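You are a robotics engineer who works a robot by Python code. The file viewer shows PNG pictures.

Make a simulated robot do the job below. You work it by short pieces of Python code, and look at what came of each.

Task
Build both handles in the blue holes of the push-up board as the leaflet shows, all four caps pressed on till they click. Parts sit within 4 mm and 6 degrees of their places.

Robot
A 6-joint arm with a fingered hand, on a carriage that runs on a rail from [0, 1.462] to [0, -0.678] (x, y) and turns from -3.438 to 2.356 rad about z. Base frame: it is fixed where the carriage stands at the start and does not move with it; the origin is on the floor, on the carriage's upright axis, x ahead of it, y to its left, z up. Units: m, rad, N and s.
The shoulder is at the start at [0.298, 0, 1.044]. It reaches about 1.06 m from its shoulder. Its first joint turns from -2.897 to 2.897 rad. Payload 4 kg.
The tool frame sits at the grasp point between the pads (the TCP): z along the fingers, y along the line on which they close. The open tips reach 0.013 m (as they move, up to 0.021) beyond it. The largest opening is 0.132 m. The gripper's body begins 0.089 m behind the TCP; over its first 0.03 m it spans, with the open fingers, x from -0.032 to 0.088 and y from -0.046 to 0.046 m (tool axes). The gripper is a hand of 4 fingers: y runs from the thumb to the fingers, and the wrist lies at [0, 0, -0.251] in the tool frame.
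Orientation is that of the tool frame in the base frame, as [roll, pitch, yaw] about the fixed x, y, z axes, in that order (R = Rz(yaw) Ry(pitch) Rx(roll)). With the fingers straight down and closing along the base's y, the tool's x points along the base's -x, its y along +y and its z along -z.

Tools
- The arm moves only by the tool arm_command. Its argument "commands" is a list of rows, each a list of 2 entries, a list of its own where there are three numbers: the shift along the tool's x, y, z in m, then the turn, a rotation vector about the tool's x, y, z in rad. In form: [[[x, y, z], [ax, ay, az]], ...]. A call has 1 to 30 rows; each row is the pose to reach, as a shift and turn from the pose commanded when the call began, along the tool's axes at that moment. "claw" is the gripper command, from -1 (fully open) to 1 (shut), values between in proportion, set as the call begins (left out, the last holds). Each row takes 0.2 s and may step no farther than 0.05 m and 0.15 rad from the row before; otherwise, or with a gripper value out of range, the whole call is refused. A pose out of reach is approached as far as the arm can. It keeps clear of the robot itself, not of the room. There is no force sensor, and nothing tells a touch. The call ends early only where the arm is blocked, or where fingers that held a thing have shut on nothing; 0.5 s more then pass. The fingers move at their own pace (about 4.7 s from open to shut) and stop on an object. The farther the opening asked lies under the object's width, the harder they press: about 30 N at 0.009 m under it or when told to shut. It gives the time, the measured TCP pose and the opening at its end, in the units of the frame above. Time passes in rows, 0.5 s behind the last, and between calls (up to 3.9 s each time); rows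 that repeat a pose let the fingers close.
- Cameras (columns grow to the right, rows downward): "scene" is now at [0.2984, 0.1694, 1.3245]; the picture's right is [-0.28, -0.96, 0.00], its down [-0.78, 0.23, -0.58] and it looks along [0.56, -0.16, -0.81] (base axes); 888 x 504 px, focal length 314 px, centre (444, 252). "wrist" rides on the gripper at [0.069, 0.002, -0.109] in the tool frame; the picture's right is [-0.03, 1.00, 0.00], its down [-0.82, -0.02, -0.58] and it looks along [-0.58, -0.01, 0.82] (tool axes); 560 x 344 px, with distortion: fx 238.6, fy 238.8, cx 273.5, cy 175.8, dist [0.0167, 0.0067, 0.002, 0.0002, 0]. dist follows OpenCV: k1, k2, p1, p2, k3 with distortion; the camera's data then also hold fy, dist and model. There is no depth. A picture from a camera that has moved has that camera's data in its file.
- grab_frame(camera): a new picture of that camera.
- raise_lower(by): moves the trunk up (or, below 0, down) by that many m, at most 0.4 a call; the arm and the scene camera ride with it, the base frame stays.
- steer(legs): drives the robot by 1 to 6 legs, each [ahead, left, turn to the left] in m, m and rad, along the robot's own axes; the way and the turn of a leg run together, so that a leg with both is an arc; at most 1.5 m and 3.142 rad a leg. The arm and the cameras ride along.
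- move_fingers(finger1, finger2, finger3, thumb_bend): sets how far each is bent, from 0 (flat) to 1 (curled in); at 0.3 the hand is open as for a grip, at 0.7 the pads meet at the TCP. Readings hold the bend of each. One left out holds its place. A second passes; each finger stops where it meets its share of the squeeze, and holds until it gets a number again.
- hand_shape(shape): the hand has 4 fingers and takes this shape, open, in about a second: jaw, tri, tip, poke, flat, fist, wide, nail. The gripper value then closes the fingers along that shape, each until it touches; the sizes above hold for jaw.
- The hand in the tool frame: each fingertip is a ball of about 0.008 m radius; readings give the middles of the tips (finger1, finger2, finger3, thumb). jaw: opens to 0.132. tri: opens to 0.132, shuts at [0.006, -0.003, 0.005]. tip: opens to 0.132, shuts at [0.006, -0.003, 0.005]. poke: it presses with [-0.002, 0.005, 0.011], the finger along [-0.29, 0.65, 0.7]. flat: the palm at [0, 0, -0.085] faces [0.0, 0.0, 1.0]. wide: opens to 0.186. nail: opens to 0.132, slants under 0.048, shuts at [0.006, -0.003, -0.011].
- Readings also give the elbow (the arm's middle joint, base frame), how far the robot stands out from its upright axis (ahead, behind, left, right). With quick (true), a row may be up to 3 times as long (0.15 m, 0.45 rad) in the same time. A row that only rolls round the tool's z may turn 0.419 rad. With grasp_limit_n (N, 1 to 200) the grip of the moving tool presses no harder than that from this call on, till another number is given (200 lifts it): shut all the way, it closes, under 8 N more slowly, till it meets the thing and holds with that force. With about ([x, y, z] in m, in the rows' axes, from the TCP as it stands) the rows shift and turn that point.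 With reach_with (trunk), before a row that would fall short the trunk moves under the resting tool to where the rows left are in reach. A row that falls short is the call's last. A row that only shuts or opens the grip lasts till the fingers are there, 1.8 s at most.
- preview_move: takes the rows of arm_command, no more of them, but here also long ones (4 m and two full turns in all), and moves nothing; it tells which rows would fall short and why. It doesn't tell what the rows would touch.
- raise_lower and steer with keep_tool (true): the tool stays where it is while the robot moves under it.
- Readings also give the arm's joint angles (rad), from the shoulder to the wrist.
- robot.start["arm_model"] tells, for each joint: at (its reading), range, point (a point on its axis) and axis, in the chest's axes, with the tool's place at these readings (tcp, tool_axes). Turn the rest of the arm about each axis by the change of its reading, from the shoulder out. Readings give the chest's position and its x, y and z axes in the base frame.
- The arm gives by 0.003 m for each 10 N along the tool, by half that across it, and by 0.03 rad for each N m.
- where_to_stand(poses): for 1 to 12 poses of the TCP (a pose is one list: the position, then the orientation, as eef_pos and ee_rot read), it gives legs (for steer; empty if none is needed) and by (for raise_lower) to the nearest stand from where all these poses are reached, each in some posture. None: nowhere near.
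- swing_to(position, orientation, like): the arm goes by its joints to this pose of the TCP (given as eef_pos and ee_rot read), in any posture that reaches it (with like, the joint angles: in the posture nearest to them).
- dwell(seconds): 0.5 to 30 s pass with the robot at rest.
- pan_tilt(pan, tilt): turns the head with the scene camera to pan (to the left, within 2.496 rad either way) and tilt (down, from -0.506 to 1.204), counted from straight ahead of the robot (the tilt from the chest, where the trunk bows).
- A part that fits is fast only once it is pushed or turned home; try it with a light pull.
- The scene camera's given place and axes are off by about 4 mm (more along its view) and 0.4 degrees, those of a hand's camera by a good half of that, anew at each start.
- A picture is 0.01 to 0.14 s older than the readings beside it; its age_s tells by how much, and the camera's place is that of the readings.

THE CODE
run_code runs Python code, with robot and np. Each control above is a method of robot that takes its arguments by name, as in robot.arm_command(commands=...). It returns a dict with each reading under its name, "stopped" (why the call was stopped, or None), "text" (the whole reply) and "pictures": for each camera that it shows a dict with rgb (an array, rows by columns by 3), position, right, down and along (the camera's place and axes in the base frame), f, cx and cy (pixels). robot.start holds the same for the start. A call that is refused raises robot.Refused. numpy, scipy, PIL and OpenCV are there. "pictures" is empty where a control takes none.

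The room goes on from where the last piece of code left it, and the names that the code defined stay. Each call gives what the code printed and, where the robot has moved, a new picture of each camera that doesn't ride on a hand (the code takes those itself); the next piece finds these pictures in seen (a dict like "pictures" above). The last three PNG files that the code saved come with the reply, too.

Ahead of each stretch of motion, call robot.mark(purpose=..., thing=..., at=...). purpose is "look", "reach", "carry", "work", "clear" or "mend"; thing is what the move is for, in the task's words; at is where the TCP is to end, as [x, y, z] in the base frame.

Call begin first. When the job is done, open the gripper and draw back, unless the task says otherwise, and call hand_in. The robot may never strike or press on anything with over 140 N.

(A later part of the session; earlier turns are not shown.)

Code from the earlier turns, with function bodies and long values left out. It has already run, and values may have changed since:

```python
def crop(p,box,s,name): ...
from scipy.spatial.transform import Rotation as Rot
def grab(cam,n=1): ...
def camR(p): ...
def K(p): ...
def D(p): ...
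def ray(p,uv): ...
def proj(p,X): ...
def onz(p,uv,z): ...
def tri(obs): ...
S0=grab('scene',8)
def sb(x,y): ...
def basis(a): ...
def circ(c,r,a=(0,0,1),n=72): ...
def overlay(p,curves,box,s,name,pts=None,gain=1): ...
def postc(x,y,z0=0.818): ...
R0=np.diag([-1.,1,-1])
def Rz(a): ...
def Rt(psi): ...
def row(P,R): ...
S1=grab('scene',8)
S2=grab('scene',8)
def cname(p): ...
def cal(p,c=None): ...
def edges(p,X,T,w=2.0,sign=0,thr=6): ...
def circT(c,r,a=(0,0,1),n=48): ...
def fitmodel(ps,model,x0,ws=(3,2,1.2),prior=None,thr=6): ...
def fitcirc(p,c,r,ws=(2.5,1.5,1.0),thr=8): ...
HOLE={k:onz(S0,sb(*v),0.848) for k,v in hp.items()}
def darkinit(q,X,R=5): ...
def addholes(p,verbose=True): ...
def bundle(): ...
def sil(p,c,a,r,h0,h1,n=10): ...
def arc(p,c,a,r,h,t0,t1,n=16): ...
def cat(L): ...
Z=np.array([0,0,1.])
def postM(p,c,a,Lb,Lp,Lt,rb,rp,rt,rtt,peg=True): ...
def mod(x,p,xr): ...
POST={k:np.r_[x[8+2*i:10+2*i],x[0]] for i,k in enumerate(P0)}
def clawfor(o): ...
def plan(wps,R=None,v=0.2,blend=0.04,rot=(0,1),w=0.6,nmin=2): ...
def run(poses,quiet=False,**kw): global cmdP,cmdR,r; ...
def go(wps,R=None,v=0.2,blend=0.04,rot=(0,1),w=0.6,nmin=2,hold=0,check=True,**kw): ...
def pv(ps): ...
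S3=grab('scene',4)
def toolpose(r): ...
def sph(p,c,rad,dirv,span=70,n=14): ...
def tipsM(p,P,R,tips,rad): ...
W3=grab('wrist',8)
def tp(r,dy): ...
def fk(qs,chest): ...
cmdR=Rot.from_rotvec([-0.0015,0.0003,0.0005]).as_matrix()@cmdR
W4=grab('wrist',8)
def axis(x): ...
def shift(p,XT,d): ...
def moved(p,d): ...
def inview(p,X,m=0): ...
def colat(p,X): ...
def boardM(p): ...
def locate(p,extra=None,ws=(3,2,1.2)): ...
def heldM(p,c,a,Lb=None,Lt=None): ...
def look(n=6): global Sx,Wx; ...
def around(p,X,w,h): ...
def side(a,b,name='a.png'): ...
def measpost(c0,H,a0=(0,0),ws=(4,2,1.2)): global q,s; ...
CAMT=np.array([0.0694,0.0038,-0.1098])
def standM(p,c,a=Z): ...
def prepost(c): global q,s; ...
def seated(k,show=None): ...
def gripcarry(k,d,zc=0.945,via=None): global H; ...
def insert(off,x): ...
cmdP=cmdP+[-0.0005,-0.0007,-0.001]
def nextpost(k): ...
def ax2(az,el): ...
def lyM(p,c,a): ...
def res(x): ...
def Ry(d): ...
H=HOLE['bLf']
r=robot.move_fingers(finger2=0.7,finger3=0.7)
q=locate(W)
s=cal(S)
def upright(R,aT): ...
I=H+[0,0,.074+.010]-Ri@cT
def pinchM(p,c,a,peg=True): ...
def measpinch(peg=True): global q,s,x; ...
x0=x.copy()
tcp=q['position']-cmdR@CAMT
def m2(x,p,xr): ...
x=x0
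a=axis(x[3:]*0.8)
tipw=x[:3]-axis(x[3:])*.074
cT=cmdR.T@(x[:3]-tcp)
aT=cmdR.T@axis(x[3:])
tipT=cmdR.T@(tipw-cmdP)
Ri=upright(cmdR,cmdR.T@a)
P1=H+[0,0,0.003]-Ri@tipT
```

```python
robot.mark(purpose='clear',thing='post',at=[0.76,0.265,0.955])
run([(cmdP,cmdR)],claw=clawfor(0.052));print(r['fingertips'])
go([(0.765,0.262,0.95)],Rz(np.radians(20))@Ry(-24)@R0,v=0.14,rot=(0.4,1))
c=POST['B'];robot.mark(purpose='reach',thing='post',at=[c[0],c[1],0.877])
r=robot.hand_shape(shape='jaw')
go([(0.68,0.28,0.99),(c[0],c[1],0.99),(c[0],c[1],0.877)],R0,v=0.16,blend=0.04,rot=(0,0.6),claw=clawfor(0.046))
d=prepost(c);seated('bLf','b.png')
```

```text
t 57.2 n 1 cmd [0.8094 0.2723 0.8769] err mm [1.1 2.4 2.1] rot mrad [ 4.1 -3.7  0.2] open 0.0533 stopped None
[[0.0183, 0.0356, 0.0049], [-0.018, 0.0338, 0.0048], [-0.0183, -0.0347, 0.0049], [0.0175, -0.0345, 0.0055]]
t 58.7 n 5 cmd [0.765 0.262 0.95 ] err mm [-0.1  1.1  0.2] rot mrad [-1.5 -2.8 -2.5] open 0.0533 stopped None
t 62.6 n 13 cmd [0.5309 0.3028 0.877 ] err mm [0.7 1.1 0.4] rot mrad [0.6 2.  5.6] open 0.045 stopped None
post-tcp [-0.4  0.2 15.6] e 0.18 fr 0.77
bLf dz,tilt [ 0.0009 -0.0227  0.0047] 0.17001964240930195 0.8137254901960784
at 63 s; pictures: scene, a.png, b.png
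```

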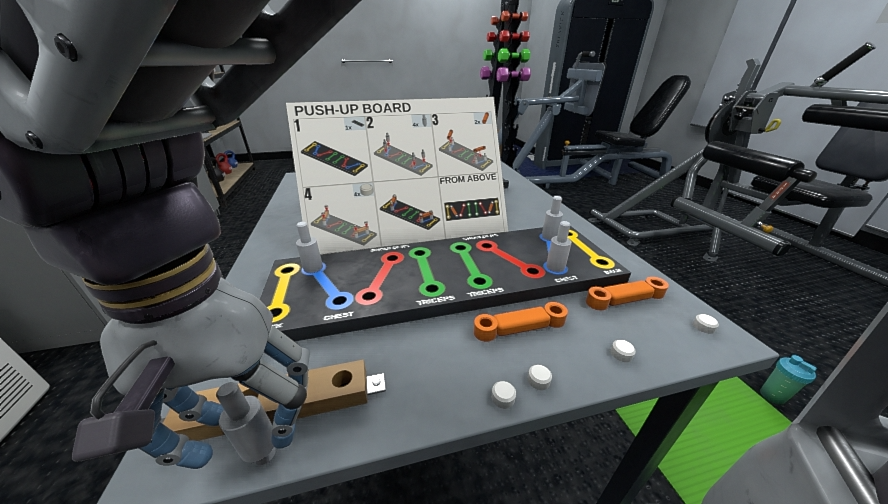

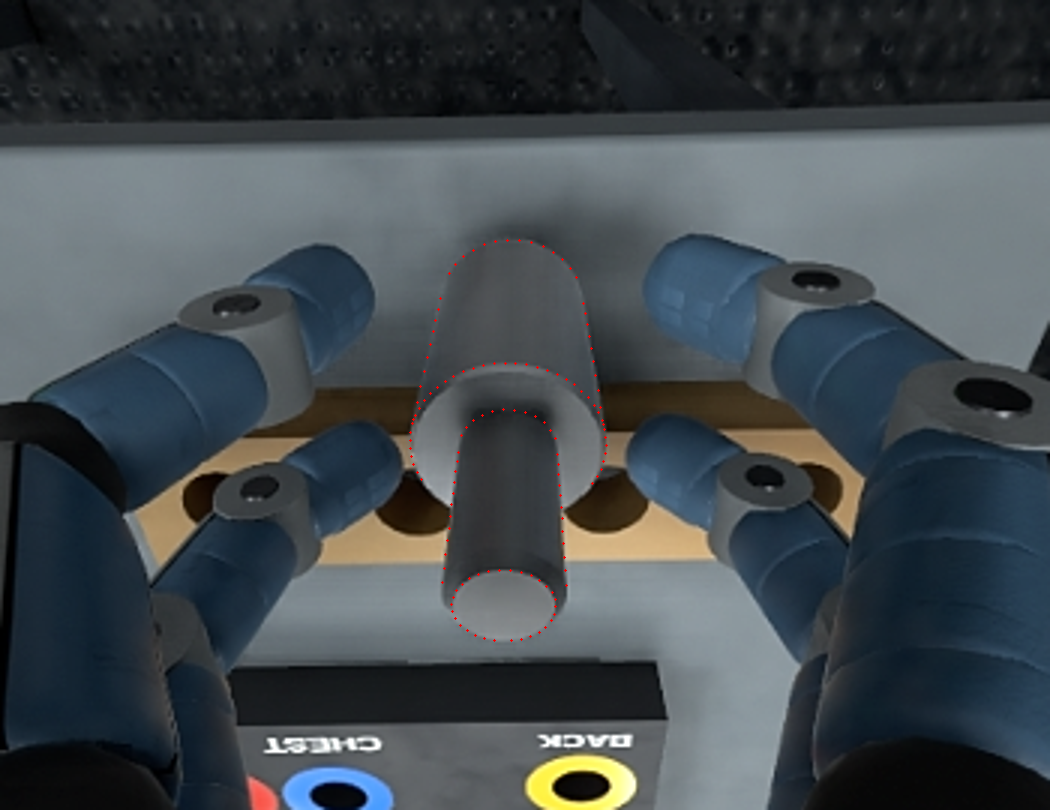

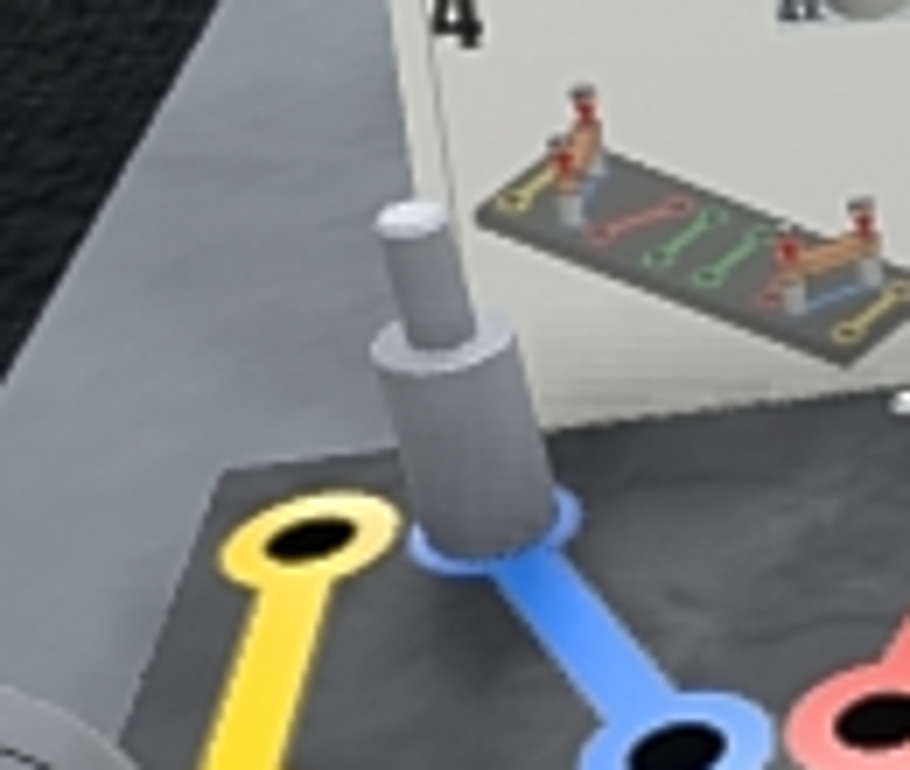

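```python
def gripcarry(k,zc=0.945):
    global H
    run([(cmdP,cmdR)],claw=1,grasp_limit_n=15);print(r['fingertips'])
    assert 0.004<r['opening']<0.018
    W=grab('wrist',3);q=cal(W);tcp=q['position']-cmdR@CAMT
    x,e,fr,M=fitmodel([q],lambda x,p,xr:heldM(p,x[:3],axis(x[3:5])),np.r_[tcp+[0,0,.017],0,0],ws=(5,2.5,1.2),prior=[.01,.01,.01,.1,.1],thr=3);print('held',x[:3]-tcp,x[3:],e,fr)
    assert fr>0.45 and abs(x[3:]).max()<0.06
    H=HOLE[k];robot.mark(purpose='carry',thing='post',at=[H[0],H[1],0.882])
    go([(cmdP[0],cmdP[1],zc),(H[0],H[1],zc),(H[0],H[1],0.910)],v=0.15,blend=0.03)
    print(r['fingertips'])
    return measpost(cmdP+x[:3]-tcp,H,x[3:])
x,off=gripcarry('bLn',0.95)
```

```text
t 64.9 n 1 cmd [0.5309 0.3028 0.877 ] err mm [0.8 1.1 0.5] rot mrad [ 1.6  1.  -0.4] open 0.0088 stopped None
[[0.0182, 0.0124, 0.0037], [-0.0187, 0.011, 0.0043], [-0.0176, -0.0075, 0.0046], [0.019, -0.0103, 0.0036]]
held [-0.0001  0.0021  0.0162] [0.0041 0.0168] 0.13114296858661237 0.7833333333333333
t 67.8 n 13 cmd [0.7249 0.2329 0.91  ] err mm [ 1.7 -0.5 -0.5] rot mrad [-0.6  2.  -0.4] open 0.0057 stopped None
[[0.0176, 0.0113, 0.0033], [-0.0175, 0.0101, 0.0038], [-0.0176, -0.0075, 0.0046], [0.0201, -0.0057, 0.005]]
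locate [-0.5  0.1 -0.3  0.5 -5.1 -0.2] n 395 e 0.17 fr 0.84
cam in tool [ 0.0688  0.0023 -0.1089]
post [0.7257 0.2331 0.9259 0.0104 0.0187] e 0.19 fr 0.70 rel tcp [ 0.8  0.2 15.9] peg off [-0.  -1.2  6.2]
at 68 s; pictures: scene, a.png
```

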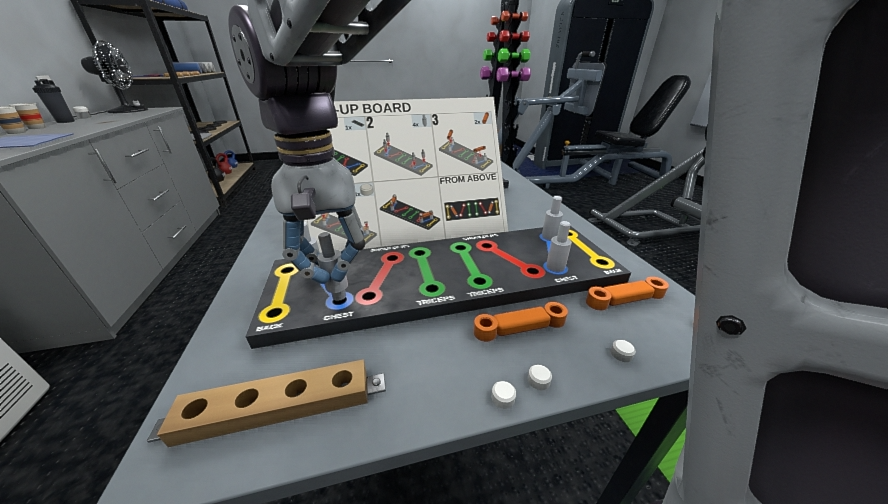

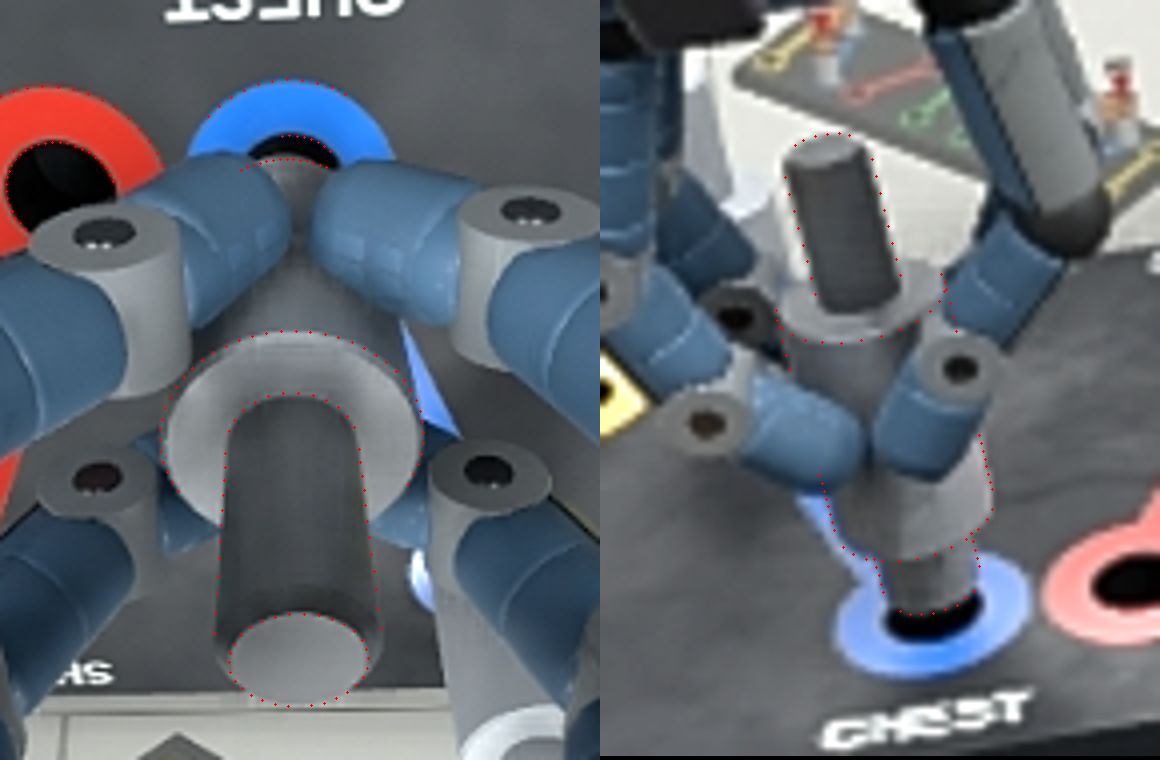

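```python
x,off=insert(off,x)
q3=locate(W3,lambda p:cat([standM(p,POST[k]) for k in 'CD']))
VS=[cal(p) for p in (S0,S1,S2)]+[q3]
def ringM(p,c,ro,ri,h,a=Z): return cat([circT(c,ro,a),circT(c,ri,a),arc(p,c,a,ro,-h,-60,40,12)])
RING={}
for k,uv in {'g1l':(410+607/8,285+298/8),'g1r':(410+1169/8,285+196/8),'g2l':(600,291.5),'g2r':(657.5,281.5)}.items():
    c=onz(VS[2],uv,0.8415)
    x,e,fr,M=fitmodel(VS if k in('g1l','g2l') else VS[:3],lambda x,p,xr:ringM(p,x[:3],*x[3:]),np.r_[c,.016,.0085,.02],prior=[.01]*6,thr=4);print(k,x,e,fr);RING[k]=x
print([np.linalg.norm(RING[g+'l'][:2]-RING[g+'r'][:2]) for g in('g1','g2')])
def capM(p,c,rt,ro,h,a=Z): return cat([circT(c,rt,a),arc(p,c,a,ro,rt-ro,-100,100,20),arc(p,c,a,ro,-h,-70,70,12)])
CAP={}
for k,uv in {1:(410+752/8,285+838/8),2:(410+1043/8,285+700/8),3:(624,346),4:(707,319)}.items():
    c=onz(VS[2],uv,0.835)
    x,e,fr,M=fitmodel(VS if k<4 else VS[:3],lambda x,p,xr:capM(p,x[:3],*x[3:]),np.r_[c,.011,.013,.014],prior=[.01]*6,thr=3);print(k,x,e,fr);CAP[k]=x
overlay(q3,[ringM(q3,v[:3],*v[3:])[0] for v in RING.values()]+[capM(q3,v[:3],*v[3:])[0] for v in CAP.values()],(0,0,240,170),6,'b.png',gain=1.2)
crop(W4,(0,0,200,210),5,'c.png')
```

```text
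t 69.7 n 8 cmd [0.7249 0.2341 0.8823] err mm [0.5 0.5 1.3] rot mrad [-0.6  1.  -0.4] open 0.0057 stopped None
locate [-0.5 -1.1  0.1  0.2 -4.2  0.1] n 300 e 0.20 fr 0.77
cam in tool [ 0.0698  0.003  -0.1107]
post [0.7251 0.235  0.9002 0.0098 0.03  ] e 0.19 fr 0.70 rel tcp [ 0.2  0.9 17.8] peg off [ -0.5  -0.1 -19.6]
locate [ 1.1  0.1 -0.8 -1.4 -0.9 -0.3] n 803 e 0.12 fr 0.87
g1l [0.6328 0.0323 0.8403 0.0162 0.0086 0.0207] 0.1524443982844948 0.7314814814814815
g1r [ 0.6328 -0.0778  0.8405  0.0165  0.0085  0.0206] 0.21997902339324832 0.8209876543209876
g2l [ 0.6492 -0.1648  0.8409  0.0164  0.0087  0.0207] 0.204784771244368 0.7384259259259259
g2r [ 0.6504 -0.2748  0.8409  0.0162  0.0083  0.021 ] 0.22773197996568595 0.7777777777777778
[np.float64(0.1100543663051048), np.float64(0.11003542116382463)]
1 [0.5318 0.0471 0.8348 0.0111 0.0138 0.0148] 0.12166605561804887 0.771875
2 [ 0.5431 -0.0051  0.8344  0.0111  0.0137  0.0147] 0.11872423191877438 0.790625
3 [ 0.553  -0.1325  0.8345  0.0111  0.0138  0.0147] 0.09491361738765978 0.821875
4 [ 0.5663 -0.2857  0.8344  0.0113  0.0139  0.0148] 0.12181434811762634 0.8916666666666667
at 70 s; pictures: scene, a.png, b.png, c.png
```

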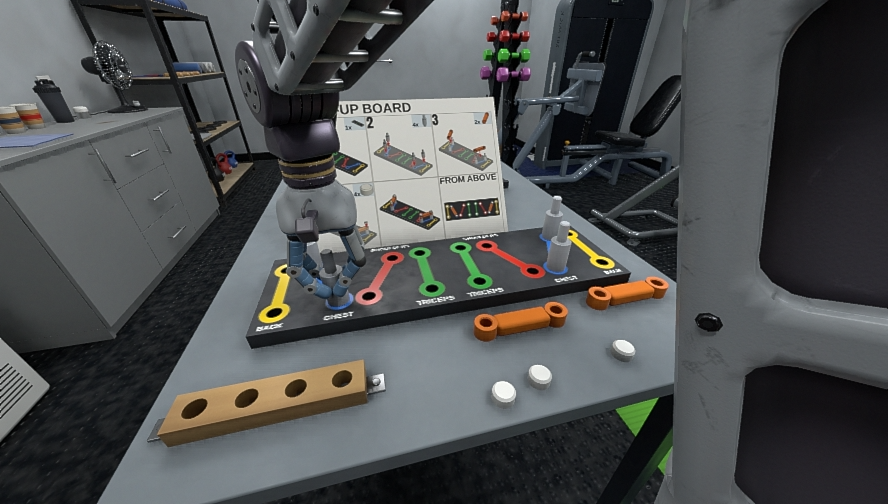

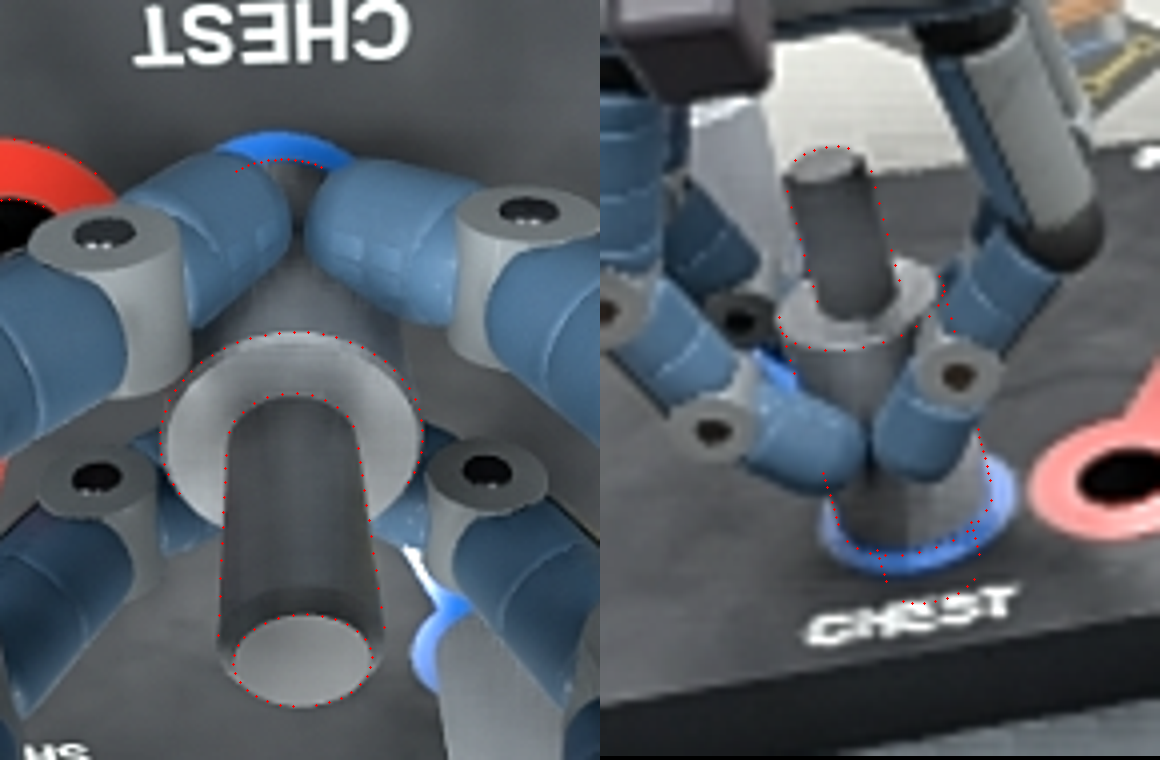

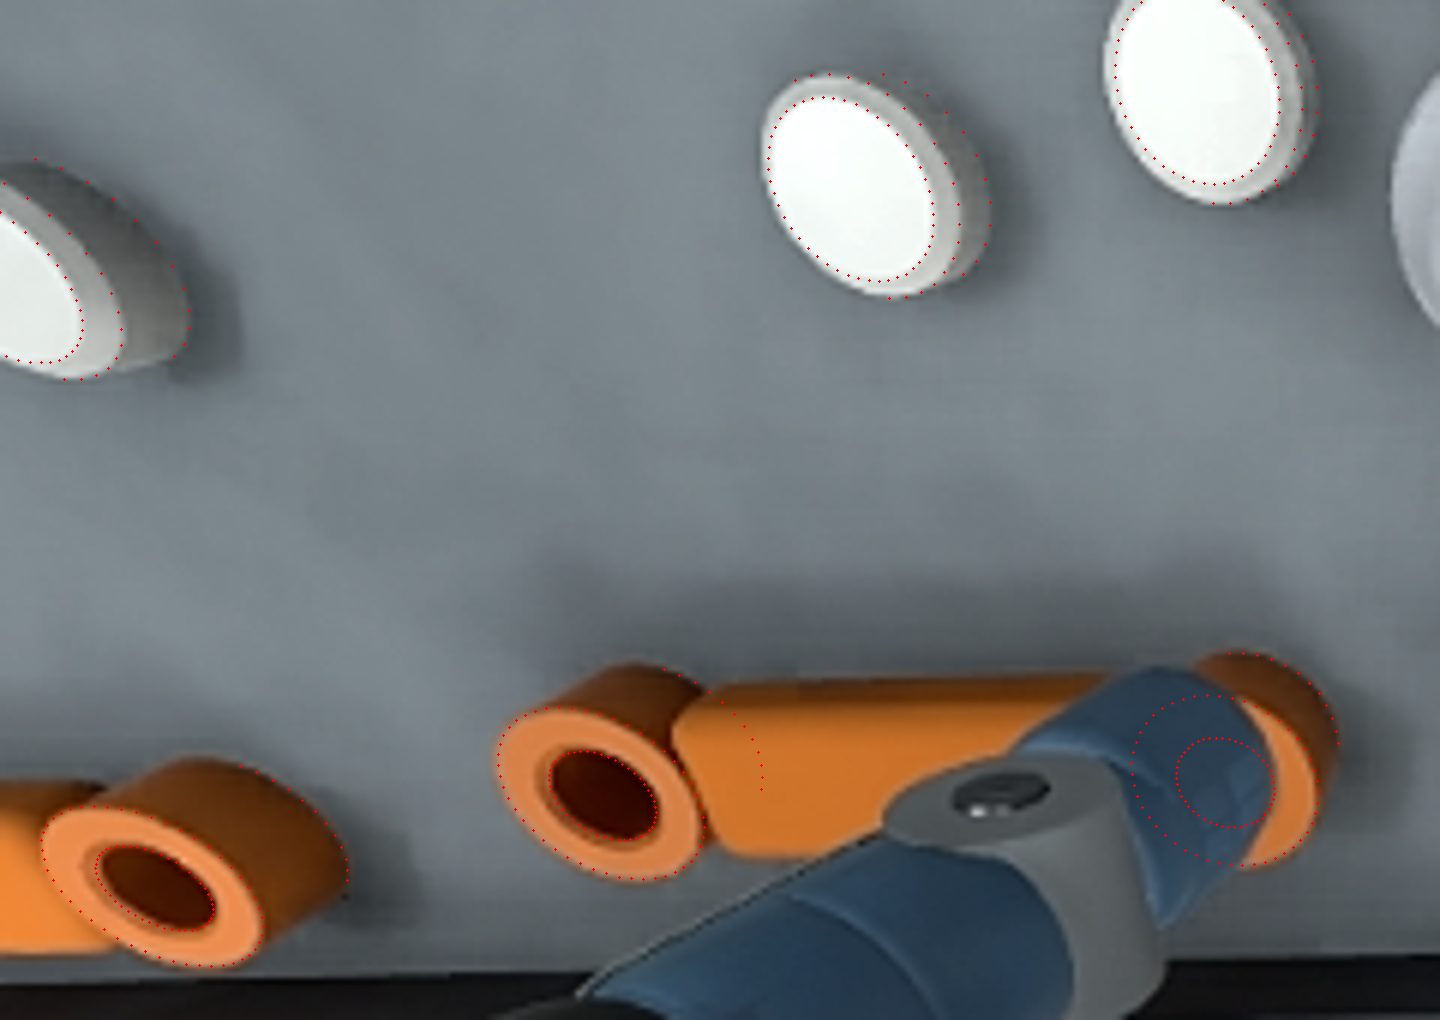

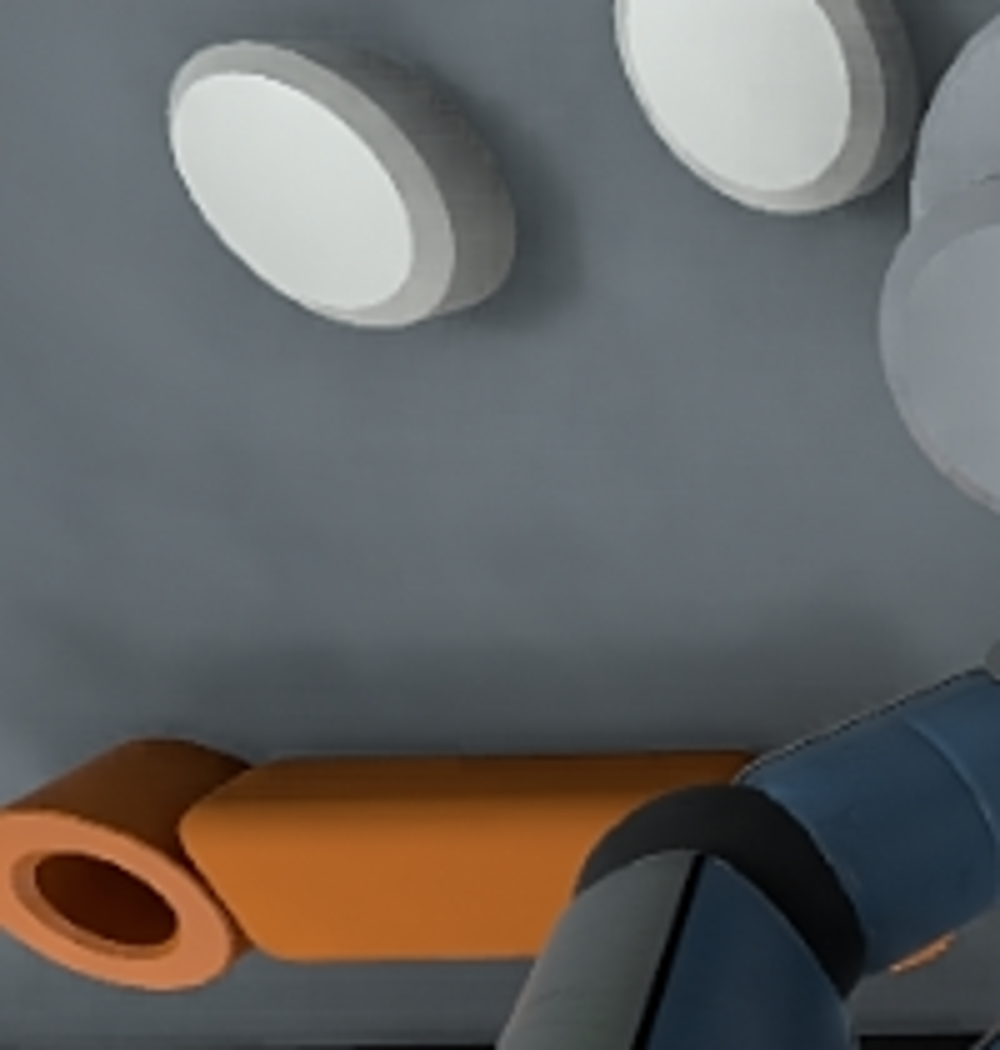

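```python
s3=cal(S3);t3=q3['position']-R0@CAMT
for n,a,b in [('DIP1',(961/2.5,311/2.5),(340+217/4,120+658/4)),('PIP1',(1108/2.5,411/2.5),(340+183/4,120+541/4)),('DIPth',(416/2.5,331/2.5),(340+599/4,120+592/4))]:
    X,e=tri([(q3,a),(s3,b)]);print(n,R0.T@(X-t3),e)
def line(a,b,n=12):
    a=np.array(a,float);b=np.array(b,float);return np.linspace(a,b,n),np.tile((b-a)/np.linalg.norm(b-a),(n,1))
x,e,fr,M=fitmodel(VS,lambda x,p,xr:line((x[0],-.24,.8458),(x[1],.08,.8458),40),[.679,.679],prior=[.01,.01]);print('board edge',x,e,fr)
print('board right corner',onz(VS[0],sb(1126,214),.8458))
q4=locate(W4,lambda p:standM(p,POST['D']))
def barcurves(c0,c1,w,h,rc):
    L=[];u=(c1-c0)/np.linalg.norm(c1-c0);v=np.cross(Z,u)
    for t in (.017,.04,.093):
        pts=[]
        for sx,sz,a0 in((1,1,0),(-1,1,90),(-1,-1,180),(1,-1,270)):
            for a in np.radians(np.linspace(a0,a0+90,8)): pts.append(c0+u*t-Z*.0103+v*(sx*(w/2-rc)+rc*np.cos(a))+Z*(sz*(h/2-rc)+rc*np.sin(a)))
        L.append(np.array(pts))
    return L
cs=barcurves(RING['g1r'][:3],RING['g1l'][:3],.028,.02,.005)
side(overlay(q4,cs,(0,130,130,210),6,None),overlay(VS[2],cs,(470,295,575,350),8,None))
```

```text
DIP1 [ 0.026   0.0508 -0.0121] [array([0.7, 0.5]), array([0.3, 0.2])]
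PIP1 [ 0.0273  0.0557 -0.0461] [array([0.4, 0.4]), array([0.1, 0.1])]
DIPth [ 0.0265 -0.0434 -0.0157] [array([ 0.1, -0. ]), array([ 0., -0.])]
board edge [0.6791 0.6792] 0.1115986921099001 0.8375
board right corner [ 0.6792 -0.2462  0.8458]
locate [ 0.   0.6 -0.3 -1.1 -0.8  1.1] n 755 e 0.16 fr 0.82
at 70 s; pictures: a.png
```

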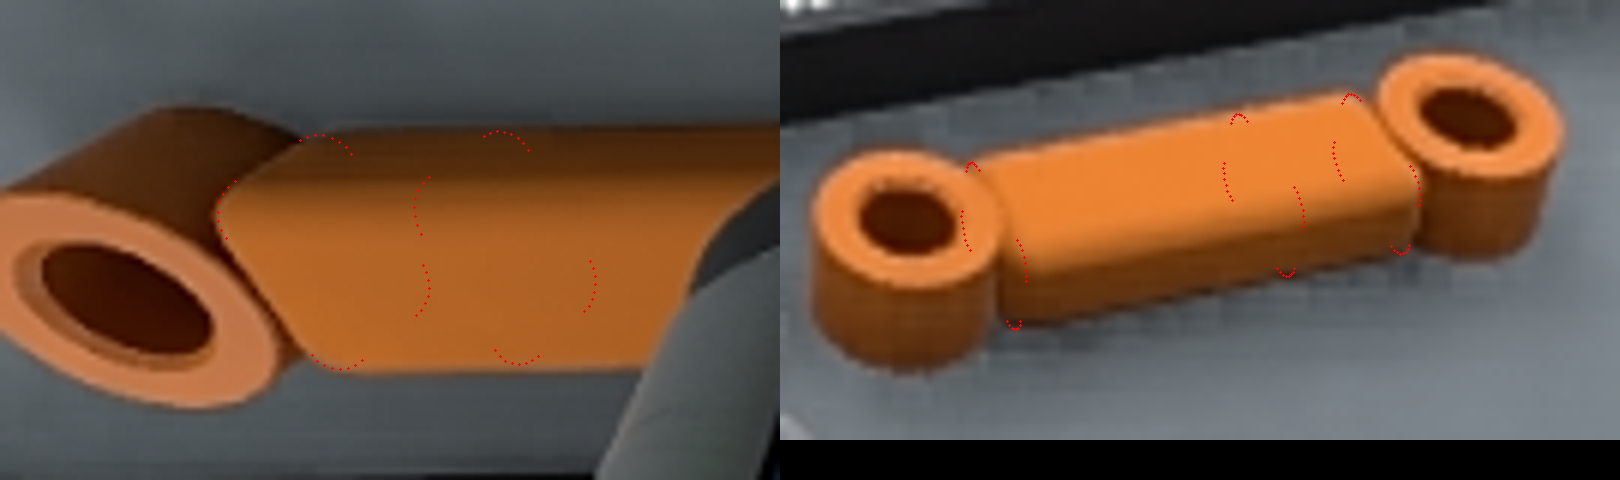

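```python
robot.mark(purpose='clear',thing='post',at=[cmdP[0],cmdP[1],0.97])
r=robot.hand_shape(shape='wide');print(r['fingertips'],r['opening'])
def gpose(g):
    a,b=RING[g+'l'][:3],RING[g+'r'][:3];return (a+b)/2,np.degrees(np.arctan2(-(a-b)[0],(a-b)[1]))
gc,gpsi=gpose('g1');print(gc,gpsi)
def clawW(o): return float(1-2*o/0.186)
robot.mark(purpose='reach',thing='handle grip',at=[gc[0],gc[1],0.837])
go([(cmdP[0],cmdP[1],0.985),(gc[0],gc[1],0.97),(gc[0],gc[1],0.868)],Rt(gpsi),v=0.18,blend=0.04,claw=clawW(0.142))
print(r['fingertips'],r['bend'])
def gframe(x): return Rot.from_rotvec([x[4],x[5],0]).as_matrix()@Rz(x[3]) if len(x)>4 else Rz(x[3])
def gripM(p,x):
    R=gframe(x);a=R[:,2];L=[]
    for sg in(1,-1):
        c=x[:3]+R[:,1]*.055*sg;X,T=circT(c,.0163,a);m=((X-c)@R[:,1])*sg>-.012
        L+=[(X[m],T[m]),arc(p,c,a,.0085,-.0015,80,280,24)]
    return cat(L)
def pregrip(gc,gpsi):
    global q,s,x
    S,W=look();q=locate(W);s=cal(S)
    x,e,fr,M=fitmodel([q],lambda x,p,xr:gripM(p,x),np.r_[gc,np.radians(gpsi)],ws=(4,2,1.2),prior=[.01,.01,.001,.1],thr=4)
    tcp=q['position']-cmdR@CAMT;print(x,'grip-tcp',np.round((x[:3]-tcp)*1e3,1),'e %.2f fr %.2f'%(e,fr),'tcp-cmd',np.round((tcp-cmdP)*1e3,1))
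    overlay(q,[gripM(q,x)[0],boardM(q)[0]],(0,0,560,344),2.5,'a.png',gain=1.2);return x[:3]-tcp
d=pregrip(gc,gpsi);seated('bLn')
```

```text
[[0.0175, 0.0996, -0.0099], [-0.0185, 0.0997, -0.0106], [-0.0181, -0.0967, -0.0075], [0.019, -0.0935, -0.0064]] 0.1465
[ 0.6328 -0.0228  0.8404] -0.006548095061897129
t 74.1 n 15 cmd [ 0.6328 -0.0228  0.868 ] err mm [ 0.8  3.5 -0.8] rot mrad [ 1.6  2.  -0.3] open 0.1404 stopped None
[[0.0171, 0.0788, 0.0022], [-0.0181, 0.0792, 0.0022], [-0.018, -0.079, 0.0031], [0.019, -0.0797, 0.0019]] [0.25, 0.26, 0.26, 0.21]
locate [-0.2  1.   0.3 -1.4 -2.2 -1. ] n 487 e 0.14 fr 0.92
[ 0.6322 -0.0227  0.8416  0.0009] grip-tcp [ -0.5  -1.4 -26.2] e 0.23 fr 0.77 tcp-cmd [-0.1  1.4 -0.2]
bLn dz,tilt [ 0.0004 -0.015   0.006 ] 0.14821231596604345 0.8627450980392157
at 74 s; pictures: scene, a.png
```

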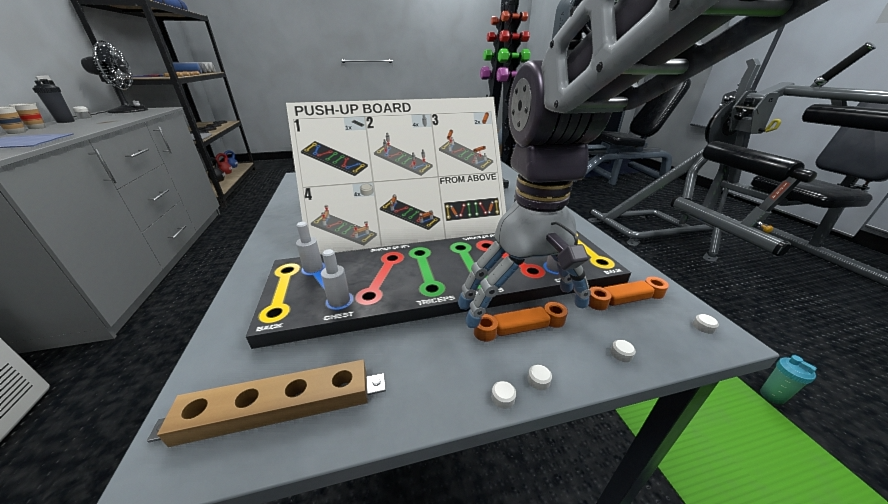

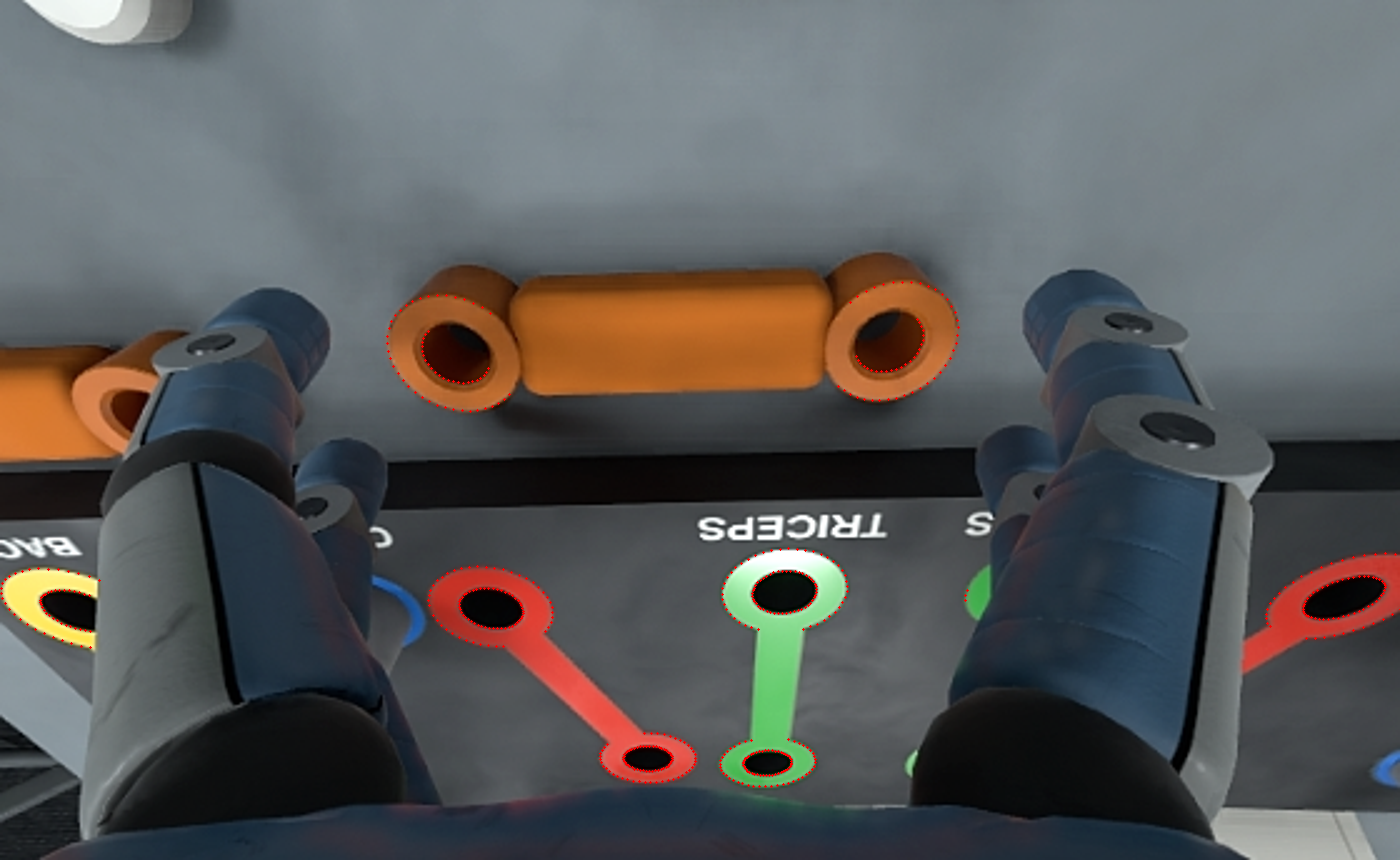

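```python
go([(cmdP[0]+d[0],cmdP[1]+d[1]*0.8,0.858),(cmdP[0]+d[0],cmdP[1]+d[1]*0.8,0.8367)],v=0.06,blend=0.005)
run([(cmdP,cmdR)],claw=clawW(0.114),grasp_limit_n=15);print(r['fingertips'],r['bend'])
d=pregrip(gc,gpsi)
```

```text
t 75.4 n 4 cmd [ 0.6323 -0.0239  0.8367] err mm [0.5 1.6 0.2] rot mrad [ 1.6  1.  -0.3] open 0.1404 stopped None
t 76.8 n 1 cmd [ 0.6323 -0.0239  0.8367] err mm [0.6 1.6 0.6] rot mrad [ 1.6  1.  -0.3] open 0.1224 stopped None
[[0.0183, 0.0646, 0.0072], [-0.0183, 0.0641, 0.0073], [-0.0181, -0.065, 0.0068], [0.0204, -0.0671, 0.0065]] [0.36, 0.36, 0.35, 0.33]
locate [-0.1  0.2 -0.3 -0.1 -0.6  1.6] n 221 e 0.13 fr 0.84
Traceback (most recent call last):
  File "code42", line 4, in <module>
    d=pregrip(gc,gpsi)
  File "code41", line 21, in pregrip
    x,e,fr,M=fitmodel([q],lambda x,p,xr:gripM(p,x),np.r_[gc,np.radians(gpsi)],ws=(4,2,1.2),prior=[.01,.01,.001,.1],thr=4)
             ~~~~~~~~^^^^^^^^^^^^^^^^^^^^^^^^^^^^^^^^^^^^^^^^^^^^^^^^^^^^^^^^^^^^^^^^^^^^^^^^^^^^^^^^^^^^^^^^^^^^^^^^^^^^
  File "code7", line 42, in fitmodel
    s=least_squares(res,x,loss='cauchy',f_scale=0.25*max(1,w/1.2),x_scale=1e-3,diff_step=None);x=s.x
  File "code7", line 38, in res
    o=[((proj(p,model(x,p,xr)[0])-E)*n).sum(1)[ok] for p,(E,n,ok) in zip(ps,M)]
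         ~~~~~~~~~~~~~~~~~~~~~~~~^~
ValueError: operands could not be broadcast together with shapes (120,2) (122,2)
at 77 s; pictures: scene
```

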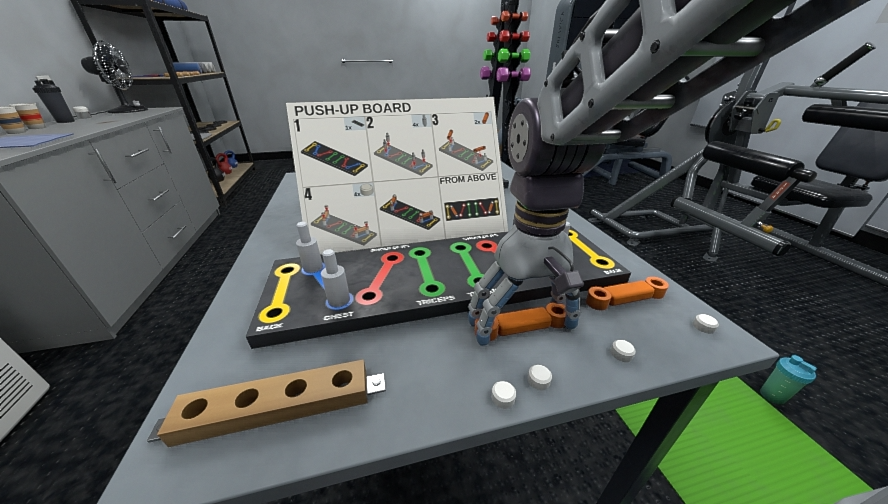

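```python
def gripM(p,x):
    R=gframe(x);a=R[:,2];L=[]
    for sg in(1,-1):
        c=x[:3]+R[:,1]*.055*sg;t=np.radians(np.linspace(-135,135,36));u=R[:,1]*sg;v=np.cross(a,u)
        L+=[(c+.0161*(np.outer(np.cos(t),u)+np.outer(np.sin(t),v)),np.outer(-np.sin(t),u)+np.outer(np.cos(t),v)),arc(p,c,a,.0085,-.0015,80,280,24),arc(p,c,a,.0161,-.0203,-60,60,14)]
    return cat(L)
d=pregrip(gc,gpsi)
```

```text
locate [-0.1  0.2 -0.3 -0.1 -0.6  1.6] n 221 e 0.13 fr 0.84
[ 0.6311 -0.0243  0.842  -0.0129] grip-tcp [-0.3 -0.7  4.6] e 0.25 fr 0.47 tcp-cmd [-0.9  0.2  0.7]
at 77 s; pictures: a.png
```

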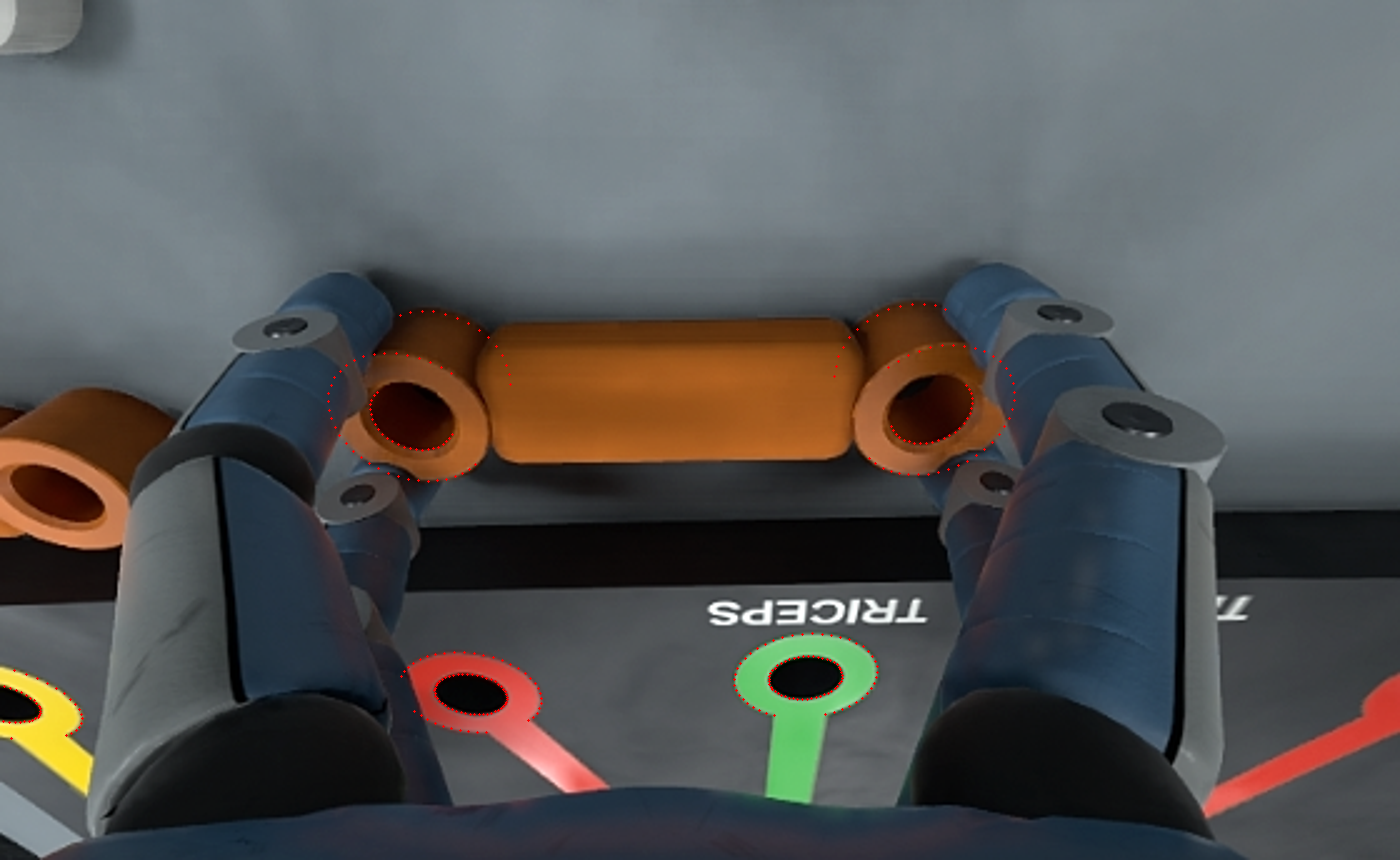

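```python
def handle(sd):
    a,b=HOLE['b'+sd+'n'],HOLE['b'+sd+'f'];return (a+b)/2,np.degrees(np.arctan2((b-a)[1],(b-a)[0]))-90
hc,hpsi=handle('L');print(hc,hpsi)
def heldgrip(q,s=None,x0=None):
    tcp=q['position']-cmdR@CAMT;psi=np.arctan2(-cmdR[0,1],cmdR[1,1])
    x0=np.r_[tcp+cmdR@gT,psi+gdpsi,0,0]
    x,e,fr,M=fitmodel([q]+([s] if s else []),lambda x,p,xr:gripM(p,x),x0,ws=(5,3,2,1.2),prior=[.01,.01,.01,.1,.1,.1],thr=4)
    print('grip',x,'in tool',np.round(cmdR.T@(x[:3]-tcp)*1e3,1),'e %.2f fr %.2f'%(e,fr));return x,fr,tcp,psi
gT=cmdR.T@d;gdpsi=x[3]-np.radians(gpsi)
robot.mark(purpose='carry',thing='handle grip',at=[hc[0],hc[1],0.917])
go([cmdP+[0,0,0.035]],v=0.07);print(r['fingertips'])
q=cal(grab('wrist',4));x,fr,tcp,psi=heldgrip(q);overlay(q,[gripM(q,x)[0]],(80,70,480,260),3,'a.png',gain=1.2)
assert fr>0.38 and np.linalg.norm(x[:3]-tcp-cmdR@gT)<0.003
gT=cmdR.T@(x[:3]-tcp);gdpsi=x[3]-psi
go([(cmdP[0]+0.01,cmdP[1]+0.03,0.99),(hc[0],hc[1],0.99),(hc[0],hc[1],0.962)],Rt(hpsi-np.degrees(gdpsi)),v=0.15,blend=0.05,rot=(0.1,0.9));print(r['fingertips'])
S,W=look();q=locate(W);s=cal(S);x,fr,tcp,psi=heldgrip(q,s)
cs=lambda p:[gripM(p,x)[0]]+[standM(p,HOLE['bL'+k]+[0,0,.054])[0] for k in 'nf']
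overlay(q,cs(q)+[boardM(q)[0]],(0,0,560,344),2.5,'a.png',gain=1.2);overlay(s,cs(s),around(s,x[:3],130,130),7,'b.png')
```

```text
[0.7747 0.2561 0.8458] -65.01555111684115
t 78.1 n 4 cmd [ 0.6323 -0.0239  0.8717] err mm [0.2 0.9 0.6] rot mrad [ 1.6  1.  -0.3] open 0.1222 stopped None
[[0.0183, 0.0646, 0.0072], [-0.0183, 0.0641, 0.0073], [-0.0181, -0.065, 0.0068], [0.019, -0.0669, 0.0074]]
grip [ 0.6308 -0.0258  0.8786  0.0077  0.0289 -0.0045] in tool [ 0.6 -1.8 -4.6] e 0.19 fr 0.53
t 82.2 n 18 cmd [0.7747 0.2561 0.962 ] err mm [-1.1  2.4  1.5] rot mrad [-0.7 -3.2 -0.1] open 0.1218 stopped None
[[0.0183, 0.0646, 0.0072], [-0.0177, 0.0645, 0.007], [-0.0181, -0.065, 0.0068], [0.019, -0.0669, 0.0074]]
locate [ 2.1 -1.6 -0.7 -1.8  1.1 -1.7] n 491 e 0.13 fr 0.90
grip [ 0.7728  0.2565  0.9673 -1.1407 -0.0192 -0.025 ] in tool [ 0.4 -0.7 -4.6] e 0.29 fr 0.43
at 82 s; pictures: scene, a.png, b.png
```

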